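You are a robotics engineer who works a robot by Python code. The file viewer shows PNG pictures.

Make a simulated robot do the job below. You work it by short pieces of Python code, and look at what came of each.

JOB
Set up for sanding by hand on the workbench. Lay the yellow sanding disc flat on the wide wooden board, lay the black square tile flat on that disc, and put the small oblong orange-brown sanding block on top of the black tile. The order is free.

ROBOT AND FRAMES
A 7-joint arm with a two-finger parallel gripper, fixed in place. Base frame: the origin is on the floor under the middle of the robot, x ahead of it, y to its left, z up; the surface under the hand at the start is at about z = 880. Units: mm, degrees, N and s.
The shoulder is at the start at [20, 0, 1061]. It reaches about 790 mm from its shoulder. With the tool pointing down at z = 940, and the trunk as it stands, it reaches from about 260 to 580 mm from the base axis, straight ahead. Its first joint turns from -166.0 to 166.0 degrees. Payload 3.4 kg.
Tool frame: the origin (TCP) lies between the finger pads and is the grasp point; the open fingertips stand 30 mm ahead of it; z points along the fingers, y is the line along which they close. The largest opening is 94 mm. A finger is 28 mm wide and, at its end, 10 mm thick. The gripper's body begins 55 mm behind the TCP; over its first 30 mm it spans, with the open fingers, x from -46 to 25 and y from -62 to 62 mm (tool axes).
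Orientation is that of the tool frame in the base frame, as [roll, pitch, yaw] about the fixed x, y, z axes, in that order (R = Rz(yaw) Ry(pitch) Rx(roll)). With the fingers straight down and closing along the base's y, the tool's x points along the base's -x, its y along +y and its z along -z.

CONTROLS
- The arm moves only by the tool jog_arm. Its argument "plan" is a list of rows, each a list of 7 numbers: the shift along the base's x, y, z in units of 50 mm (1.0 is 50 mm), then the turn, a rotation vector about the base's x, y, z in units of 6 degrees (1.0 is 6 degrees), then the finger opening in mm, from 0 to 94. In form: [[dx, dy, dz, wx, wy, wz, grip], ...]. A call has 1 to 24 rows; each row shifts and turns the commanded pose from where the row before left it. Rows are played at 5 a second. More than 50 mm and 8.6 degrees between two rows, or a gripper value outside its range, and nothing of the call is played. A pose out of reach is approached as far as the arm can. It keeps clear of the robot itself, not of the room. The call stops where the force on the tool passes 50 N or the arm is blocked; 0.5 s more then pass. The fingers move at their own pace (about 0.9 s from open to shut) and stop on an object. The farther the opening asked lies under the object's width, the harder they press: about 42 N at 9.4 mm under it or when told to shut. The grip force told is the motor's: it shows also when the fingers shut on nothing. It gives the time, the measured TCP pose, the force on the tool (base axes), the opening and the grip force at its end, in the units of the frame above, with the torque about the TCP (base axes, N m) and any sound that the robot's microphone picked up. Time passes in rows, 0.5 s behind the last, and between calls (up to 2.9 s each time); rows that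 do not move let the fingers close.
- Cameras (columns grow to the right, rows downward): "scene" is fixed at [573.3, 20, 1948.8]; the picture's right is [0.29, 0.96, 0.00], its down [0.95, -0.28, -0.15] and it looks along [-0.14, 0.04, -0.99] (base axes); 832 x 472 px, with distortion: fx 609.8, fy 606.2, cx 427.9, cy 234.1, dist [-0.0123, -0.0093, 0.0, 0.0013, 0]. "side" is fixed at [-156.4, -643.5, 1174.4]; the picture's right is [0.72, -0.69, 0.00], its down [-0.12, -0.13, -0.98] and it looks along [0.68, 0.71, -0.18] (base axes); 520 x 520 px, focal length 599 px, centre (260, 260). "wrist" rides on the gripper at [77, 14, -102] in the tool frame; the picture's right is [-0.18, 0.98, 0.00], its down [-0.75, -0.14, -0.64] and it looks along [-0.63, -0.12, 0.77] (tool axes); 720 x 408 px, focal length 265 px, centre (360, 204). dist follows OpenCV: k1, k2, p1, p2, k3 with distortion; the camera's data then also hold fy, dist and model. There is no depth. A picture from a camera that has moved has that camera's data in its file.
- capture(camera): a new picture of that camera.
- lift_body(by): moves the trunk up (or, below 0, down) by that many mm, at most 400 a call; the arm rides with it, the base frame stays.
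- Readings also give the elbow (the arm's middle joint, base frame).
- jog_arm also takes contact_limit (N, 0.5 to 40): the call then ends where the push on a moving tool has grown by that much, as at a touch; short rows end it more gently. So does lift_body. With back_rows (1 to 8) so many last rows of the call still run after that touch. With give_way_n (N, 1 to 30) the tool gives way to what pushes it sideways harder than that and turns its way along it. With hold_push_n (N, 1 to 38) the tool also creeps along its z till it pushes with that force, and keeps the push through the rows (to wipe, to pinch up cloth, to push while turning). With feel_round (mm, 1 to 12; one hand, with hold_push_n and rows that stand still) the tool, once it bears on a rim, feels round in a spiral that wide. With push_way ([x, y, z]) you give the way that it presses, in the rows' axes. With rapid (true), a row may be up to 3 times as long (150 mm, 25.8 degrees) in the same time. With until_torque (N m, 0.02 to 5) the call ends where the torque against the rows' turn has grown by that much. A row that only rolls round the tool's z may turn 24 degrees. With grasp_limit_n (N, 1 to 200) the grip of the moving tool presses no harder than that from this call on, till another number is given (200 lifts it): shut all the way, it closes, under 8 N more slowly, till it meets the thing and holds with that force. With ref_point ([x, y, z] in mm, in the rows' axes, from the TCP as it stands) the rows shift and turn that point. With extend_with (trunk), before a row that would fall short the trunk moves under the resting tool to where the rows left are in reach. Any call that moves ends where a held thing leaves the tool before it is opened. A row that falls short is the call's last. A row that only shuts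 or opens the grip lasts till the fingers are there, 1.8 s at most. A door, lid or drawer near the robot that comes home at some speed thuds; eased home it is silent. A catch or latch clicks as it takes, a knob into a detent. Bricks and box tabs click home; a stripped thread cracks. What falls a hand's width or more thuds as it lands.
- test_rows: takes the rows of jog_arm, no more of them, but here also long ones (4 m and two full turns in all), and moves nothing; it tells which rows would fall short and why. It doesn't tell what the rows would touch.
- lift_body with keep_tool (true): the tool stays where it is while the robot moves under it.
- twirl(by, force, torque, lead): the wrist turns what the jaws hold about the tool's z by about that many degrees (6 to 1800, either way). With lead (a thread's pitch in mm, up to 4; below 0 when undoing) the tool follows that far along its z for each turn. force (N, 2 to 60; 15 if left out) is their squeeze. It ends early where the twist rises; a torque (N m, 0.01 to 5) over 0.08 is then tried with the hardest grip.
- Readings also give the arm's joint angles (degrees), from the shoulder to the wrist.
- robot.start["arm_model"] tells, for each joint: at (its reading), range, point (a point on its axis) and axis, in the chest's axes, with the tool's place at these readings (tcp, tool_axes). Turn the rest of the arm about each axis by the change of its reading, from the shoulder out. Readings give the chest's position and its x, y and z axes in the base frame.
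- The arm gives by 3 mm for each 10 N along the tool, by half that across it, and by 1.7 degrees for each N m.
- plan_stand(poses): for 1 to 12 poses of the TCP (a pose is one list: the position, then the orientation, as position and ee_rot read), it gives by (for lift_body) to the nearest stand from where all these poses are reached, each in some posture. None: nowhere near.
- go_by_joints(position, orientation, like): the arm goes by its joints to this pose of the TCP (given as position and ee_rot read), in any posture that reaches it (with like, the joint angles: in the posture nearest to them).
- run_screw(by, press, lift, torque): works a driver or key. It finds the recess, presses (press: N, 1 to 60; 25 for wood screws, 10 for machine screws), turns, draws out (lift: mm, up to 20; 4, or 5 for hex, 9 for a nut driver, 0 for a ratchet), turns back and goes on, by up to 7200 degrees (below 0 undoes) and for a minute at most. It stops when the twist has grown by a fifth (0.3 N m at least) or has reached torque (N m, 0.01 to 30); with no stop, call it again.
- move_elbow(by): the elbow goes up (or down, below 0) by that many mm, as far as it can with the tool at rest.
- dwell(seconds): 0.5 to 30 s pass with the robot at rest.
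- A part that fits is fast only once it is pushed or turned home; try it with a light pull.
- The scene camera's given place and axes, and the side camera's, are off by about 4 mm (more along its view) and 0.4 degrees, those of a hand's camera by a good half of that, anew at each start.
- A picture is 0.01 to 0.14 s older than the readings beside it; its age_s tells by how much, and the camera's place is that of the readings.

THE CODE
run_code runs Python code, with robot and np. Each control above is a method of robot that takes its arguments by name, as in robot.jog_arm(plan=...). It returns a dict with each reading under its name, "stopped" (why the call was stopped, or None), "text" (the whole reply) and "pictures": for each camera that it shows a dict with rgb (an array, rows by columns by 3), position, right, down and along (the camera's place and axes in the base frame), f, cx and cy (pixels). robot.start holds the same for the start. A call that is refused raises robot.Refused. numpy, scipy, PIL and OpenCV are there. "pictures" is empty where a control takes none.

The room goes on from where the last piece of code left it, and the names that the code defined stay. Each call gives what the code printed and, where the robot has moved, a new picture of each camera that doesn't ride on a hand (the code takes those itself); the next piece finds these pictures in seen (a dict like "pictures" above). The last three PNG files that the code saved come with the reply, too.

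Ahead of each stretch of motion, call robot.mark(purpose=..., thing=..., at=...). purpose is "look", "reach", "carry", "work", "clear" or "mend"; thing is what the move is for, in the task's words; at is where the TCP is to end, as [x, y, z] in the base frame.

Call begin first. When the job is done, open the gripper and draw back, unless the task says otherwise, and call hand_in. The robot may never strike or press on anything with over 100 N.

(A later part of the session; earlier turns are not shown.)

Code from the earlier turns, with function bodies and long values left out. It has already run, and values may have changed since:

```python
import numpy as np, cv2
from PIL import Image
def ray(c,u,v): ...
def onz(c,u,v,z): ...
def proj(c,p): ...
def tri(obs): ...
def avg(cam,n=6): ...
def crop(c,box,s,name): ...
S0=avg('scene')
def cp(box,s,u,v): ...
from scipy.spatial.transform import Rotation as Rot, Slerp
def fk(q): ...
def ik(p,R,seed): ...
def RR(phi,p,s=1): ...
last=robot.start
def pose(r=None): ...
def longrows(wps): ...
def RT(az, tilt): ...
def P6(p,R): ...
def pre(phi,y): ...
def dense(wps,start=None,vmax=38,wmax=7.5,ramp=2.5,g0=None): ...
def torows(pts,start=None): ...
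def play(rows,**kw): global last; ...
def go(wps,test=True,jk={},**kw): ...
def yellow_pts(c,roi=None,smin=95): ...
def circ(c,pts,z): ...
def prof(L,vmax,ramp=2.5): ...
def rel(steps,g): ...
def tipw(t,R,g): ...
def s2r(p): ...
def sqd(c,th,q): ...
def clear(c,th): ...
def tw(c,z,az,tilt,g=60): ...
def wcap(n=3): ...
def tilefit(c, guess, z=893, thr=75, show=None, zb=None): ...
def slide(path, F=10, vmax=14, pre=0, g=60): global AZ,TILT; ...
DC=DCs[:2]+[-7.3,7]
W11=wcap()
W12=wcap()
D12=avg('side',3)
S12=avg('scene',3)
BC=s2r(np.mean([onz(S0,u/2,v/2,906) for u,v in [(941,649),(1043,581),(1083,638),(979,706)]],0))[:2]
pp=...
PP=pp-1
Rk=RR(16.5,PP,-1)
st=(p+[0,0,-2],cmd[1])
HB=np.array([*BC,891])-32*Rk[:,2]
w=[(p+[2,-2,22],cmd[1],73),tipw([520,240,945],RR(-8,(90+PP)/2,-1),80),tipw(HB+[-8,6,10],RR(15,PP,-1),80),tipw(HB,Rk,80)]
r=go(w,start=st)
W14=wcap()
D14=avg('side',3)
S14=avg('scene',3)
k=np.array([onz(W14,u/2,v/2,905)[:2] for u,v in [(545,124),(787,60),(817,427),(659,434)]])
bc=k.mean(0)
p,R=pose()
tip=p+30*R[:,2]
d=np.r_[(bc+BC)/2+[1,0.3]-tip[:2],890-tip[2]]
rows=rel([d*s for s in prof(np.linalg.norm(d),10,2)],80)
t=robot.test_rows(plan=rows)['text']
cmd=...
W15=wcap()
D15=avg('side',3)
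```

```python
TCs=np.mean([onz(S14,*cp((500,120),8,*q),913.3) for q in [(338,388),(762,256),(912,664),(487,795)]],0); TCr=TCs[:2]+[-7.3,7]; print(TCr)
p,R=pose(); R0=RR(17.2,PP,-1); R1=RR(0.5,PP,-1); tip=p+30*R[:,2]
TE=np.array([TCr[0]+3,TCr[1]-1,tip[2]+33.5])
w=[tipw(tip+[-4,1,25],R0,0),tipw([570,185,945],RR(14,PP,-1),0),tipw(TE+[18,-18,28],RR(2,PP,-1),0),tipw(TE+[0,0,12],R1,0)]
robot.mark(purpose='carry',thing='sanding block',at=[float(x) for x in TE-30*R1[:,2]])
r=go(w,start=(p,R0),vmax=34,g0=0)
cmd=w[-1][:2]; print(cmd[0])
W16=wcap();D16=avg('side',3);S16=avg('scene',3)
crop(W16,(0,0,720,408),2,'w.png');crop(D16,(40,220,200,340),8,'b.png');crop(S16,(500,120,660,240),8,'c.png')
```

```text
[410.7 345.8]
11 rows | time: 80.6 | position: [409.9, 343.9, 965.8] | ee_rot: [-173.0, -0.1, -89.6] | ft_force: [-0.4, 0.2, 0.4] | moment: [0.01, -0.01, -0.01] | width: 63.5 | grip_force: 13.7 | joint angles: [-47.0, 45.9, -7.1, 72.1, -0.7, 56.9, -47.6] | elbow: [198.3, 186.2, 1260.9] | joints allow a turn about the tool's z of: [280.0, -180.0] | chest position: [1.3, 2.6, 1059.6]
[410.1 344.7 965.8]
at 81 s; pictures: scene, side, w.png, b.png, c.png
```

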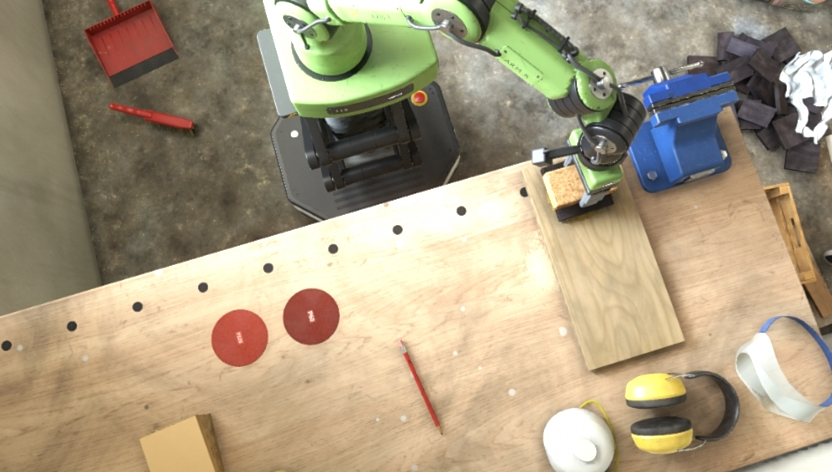

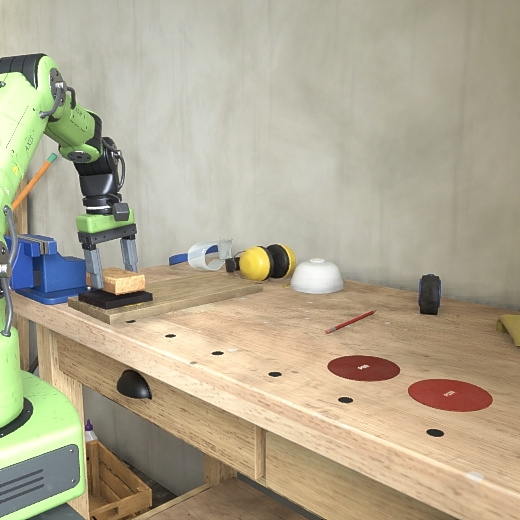

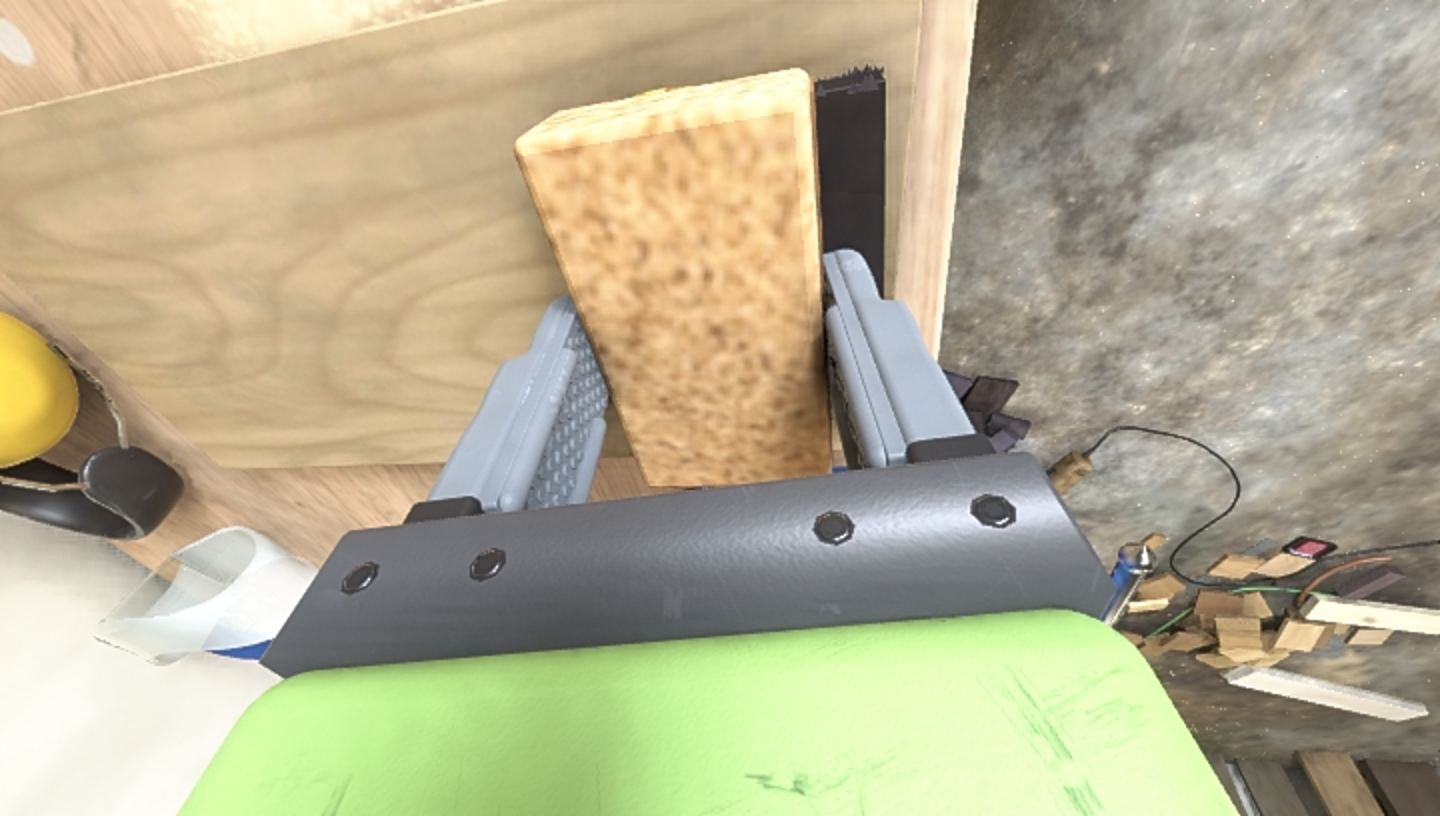

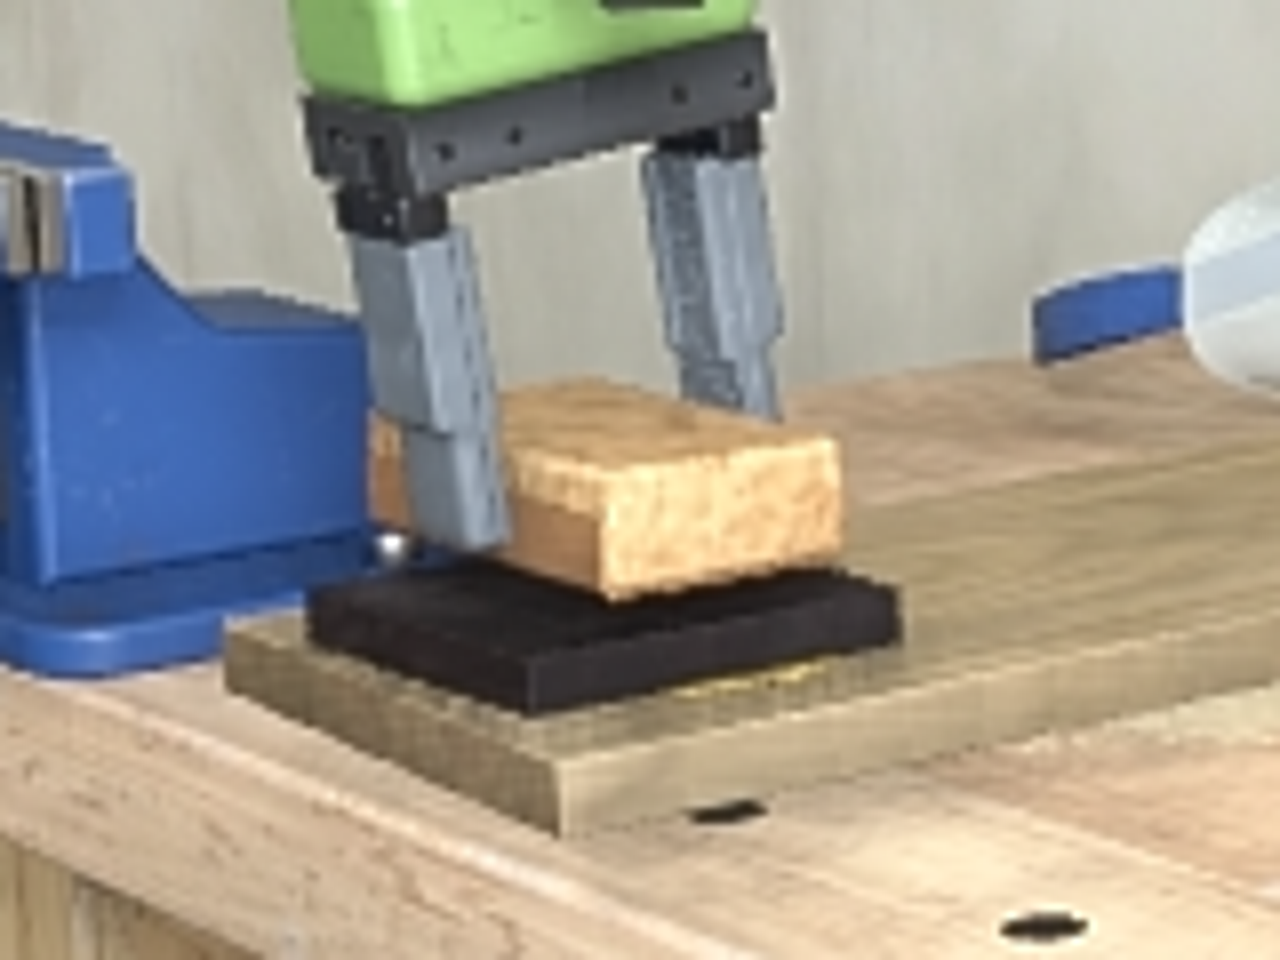

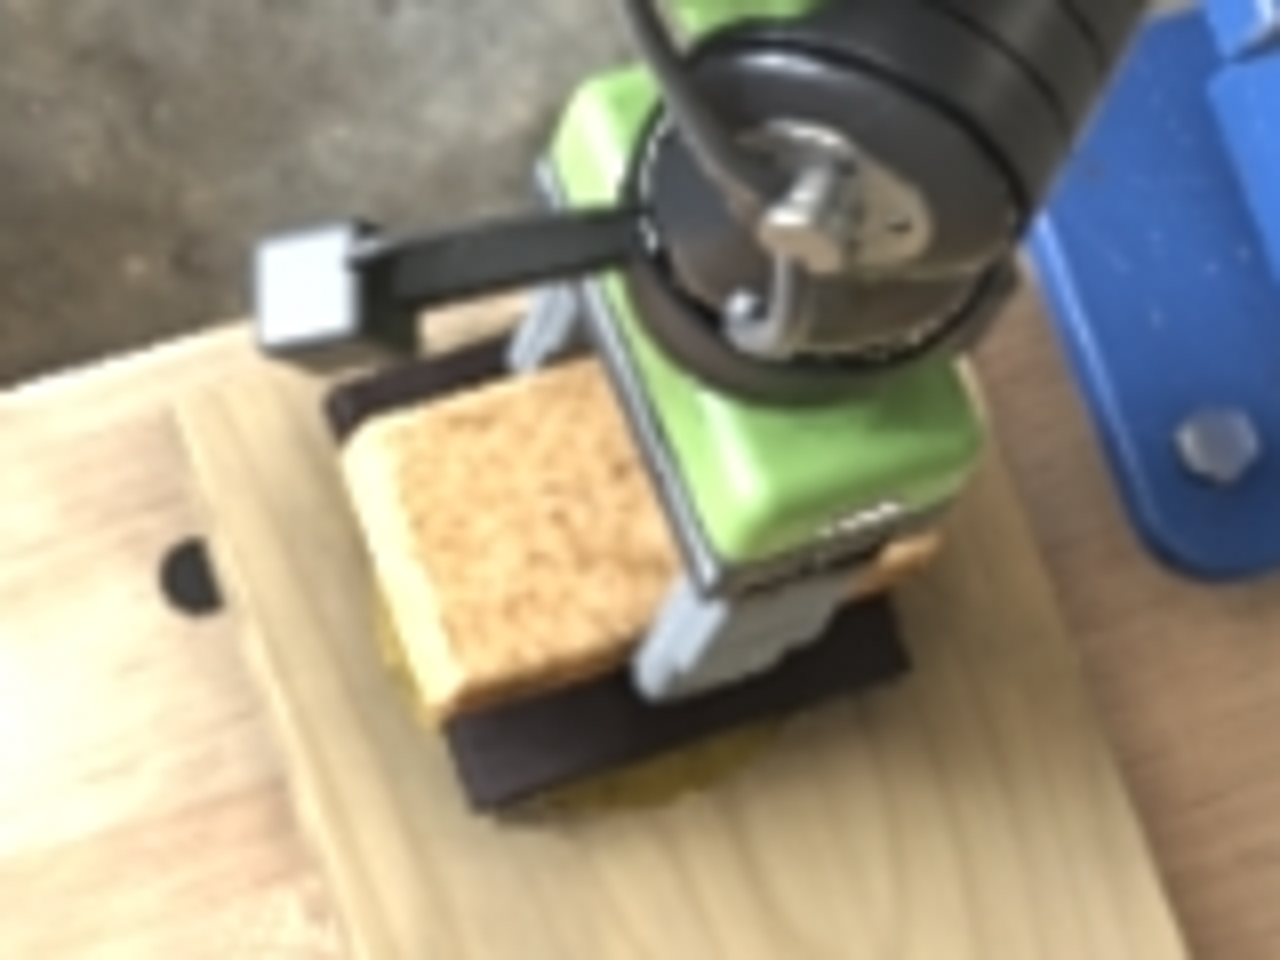

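```python
play(rel([(0,0.3,-3)]*3+[(0,0,-0.8)]*7,0),contact_limit=3)
p,R=pose()
if last['stopped'] and abs(p[2]-953.7)<2.5:
    robot.mark(purpose='clear',thing='sanding block',at=[float(x) for x in p+[-60,-60,130]])
    play(rel([(0,0,0)],80))
    if last['width']>74:
        go([(p+[-2,0,35],cmd[1],80),(p+[-60,-60,130],cmd[1],80)],start=(p,cmd[1]),g0=80,vmax=34)
W17=wcap();D17=avg('side',3);S17=avg('scene',3)
crop(W17,(0,0,720,408),2,'w.png');crop(D17,(40,220,200,340),8,'b.png')
Image.fromarray(np.vstack([S0['rgb'],S17['rgb'],cv2.absdiff(S0['rgb'],S17['rgb'])])).save('c.png')
```

```text
10 rows | time: 82.9 | position: [409.7, 346.0, 954.5] | ee_rot: [-173.1, -0.1, -89.5] | ft_force: [0.5, -0.3, -0.1] | moment: [-0.02, 0.02, -0.02] | width: 63.5 | grip_force: 14.1 | joint angles: [-47.0, 47.2, -6.9, 72.0, -0.8, 55.8, -47.4] | elbow: [201.2, 187.0, 1254.2] | joints allow a turn about the tool's z of: [280.0, -180.0] | chest position: [1.4, 2.4, 1059.5] | stopped in row 9: the force on the tool changed by as much as was asked; the commanded pose now lies on the row's line, as far along as the tool got
1 rows | time: 83.6 | position: [409.4, 346.5, 954.0] | ee_rot: [-173.1, -0.1, -89.5] | ft_force: [-0.3, -0.2, -0.6] | mean force: [0.12, -0.06, 0.15] | moment: [-0.01, 0.02, -0.01] | width: 80.3 | grip_force: 0.0 | joint angles: [-47.0, 47.3, -6.9, 71.9, -0.7, 55.8, -47.4] | elbow: [199.0, 187.0, 1253.5] | joints allow a turn about the tool's z of: [280.0, -180.0] | chest position: [1.4, 2.4, 1059.6]
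7 rows | time: 85.4 | position: [348.8, 285.1, 1083.0] | ee_rot: [-173.0, 0.1, -89.3] | ft_force: [-0.1, 0.7, 0.1] | moment: [0.01, 0.0, -0.01] | width: 80.3 | grip_force: 0.0 | joint angles: [-50.5, 23.8, -10.8, 85.8, 0.3, 65.2, -50.0] | elbow: [128.5, 119.7, 1339.3] | joints allow a turn about the tool's z of: [270.0, -170.0] | chest position: [0.8, 1.0, 1059.6]
at 85 s; pictures: scene, side, w.png, b.png, c.png
```

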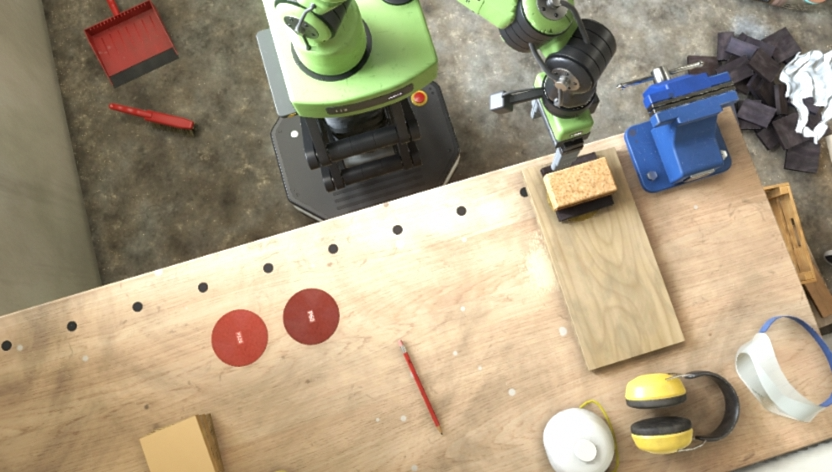

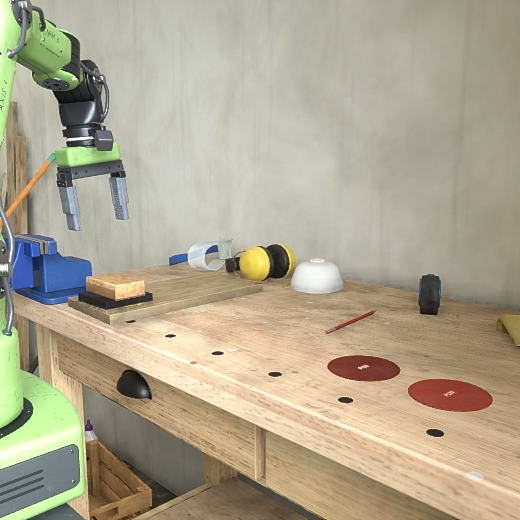

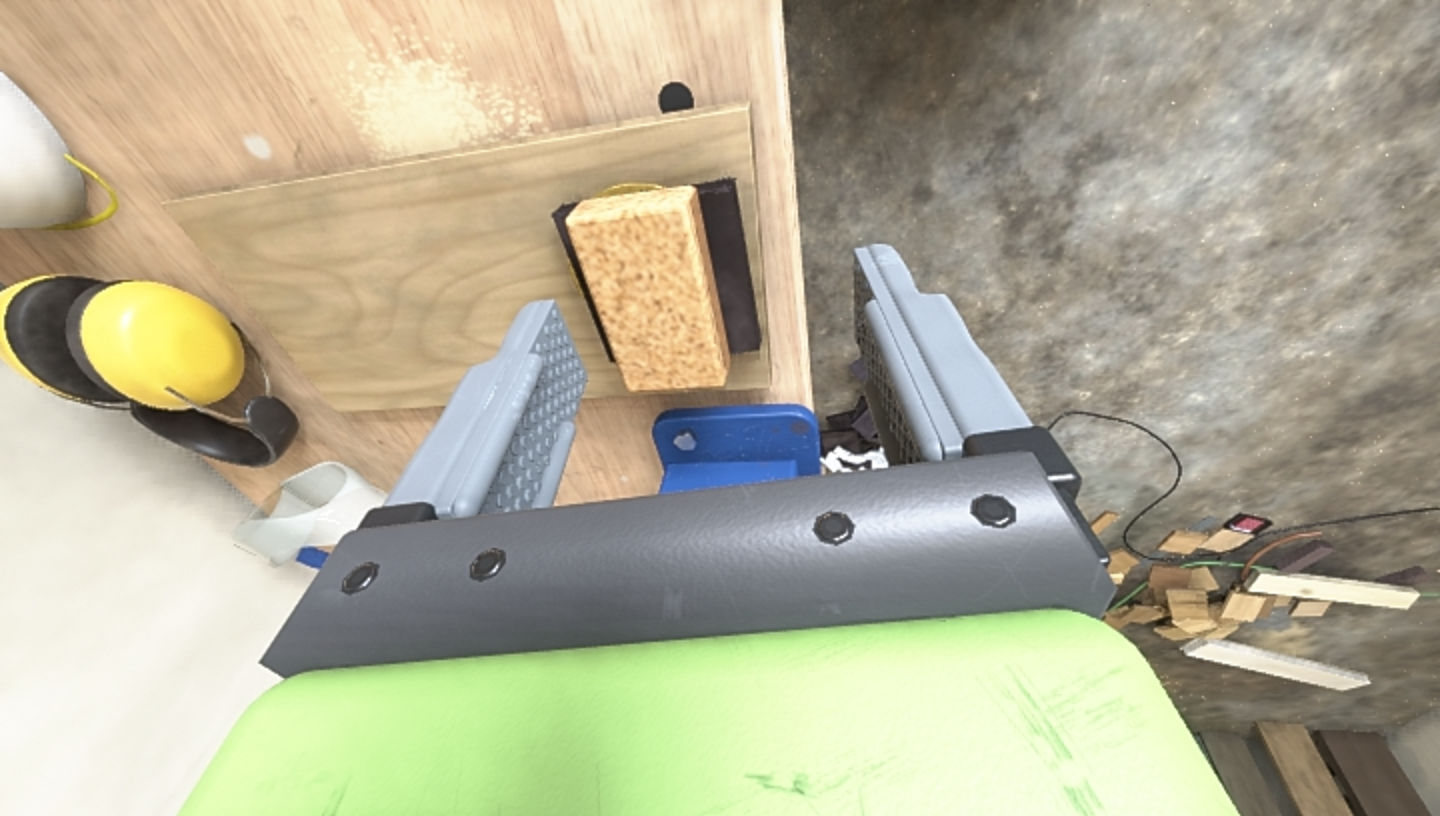

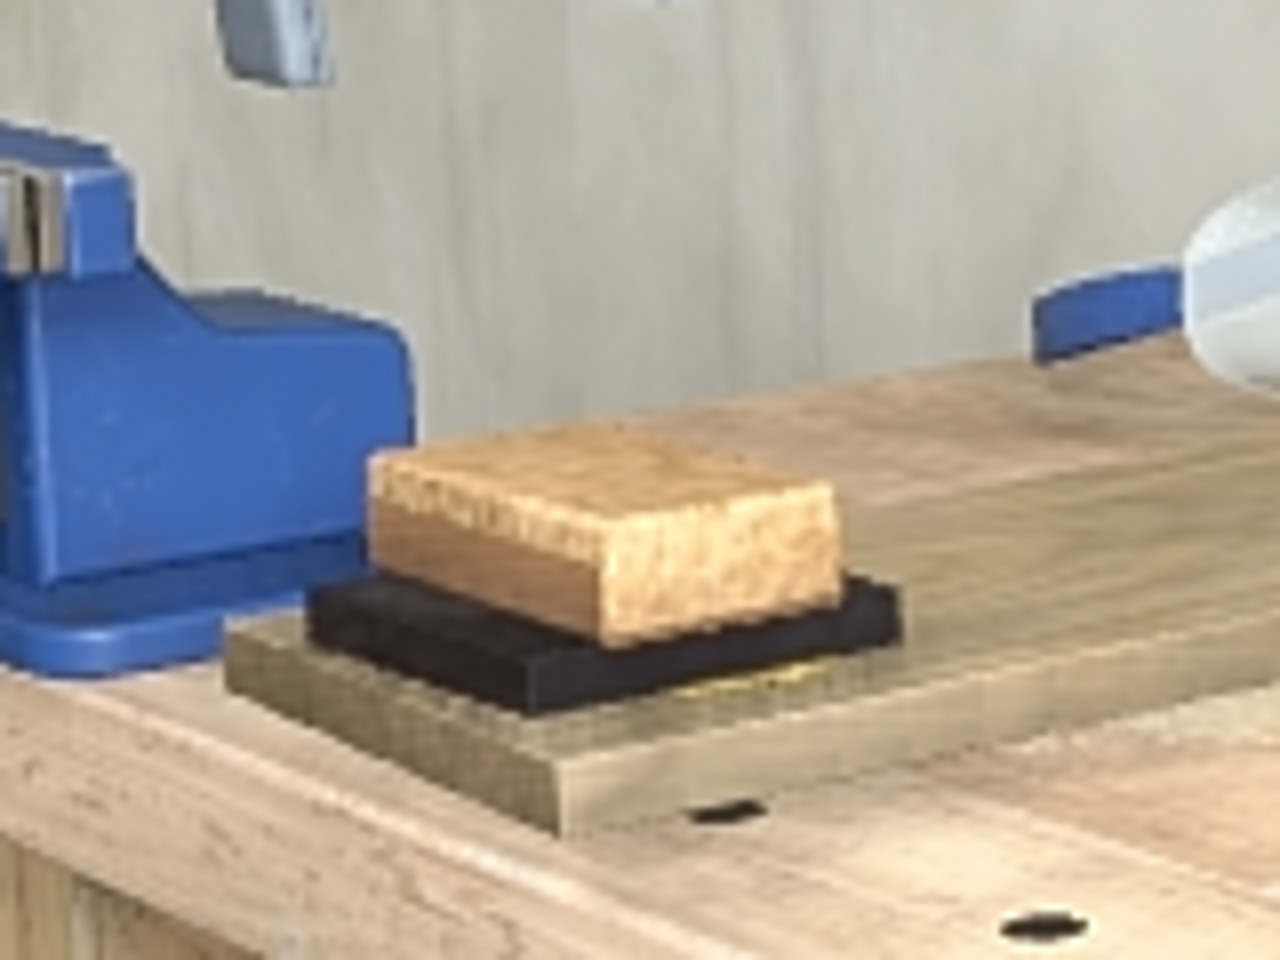

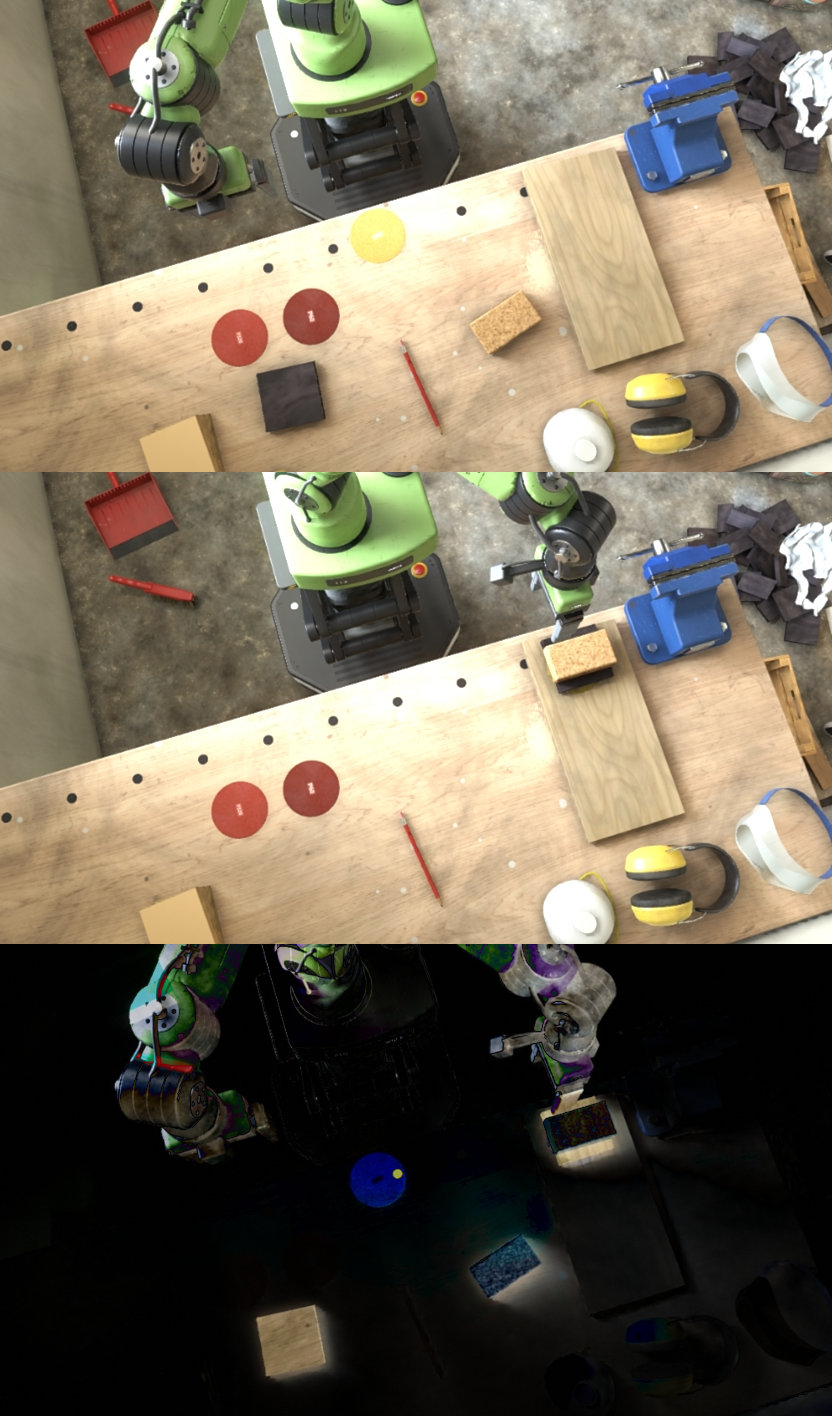

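Request:
hand_in()

```text
Handed in.
```

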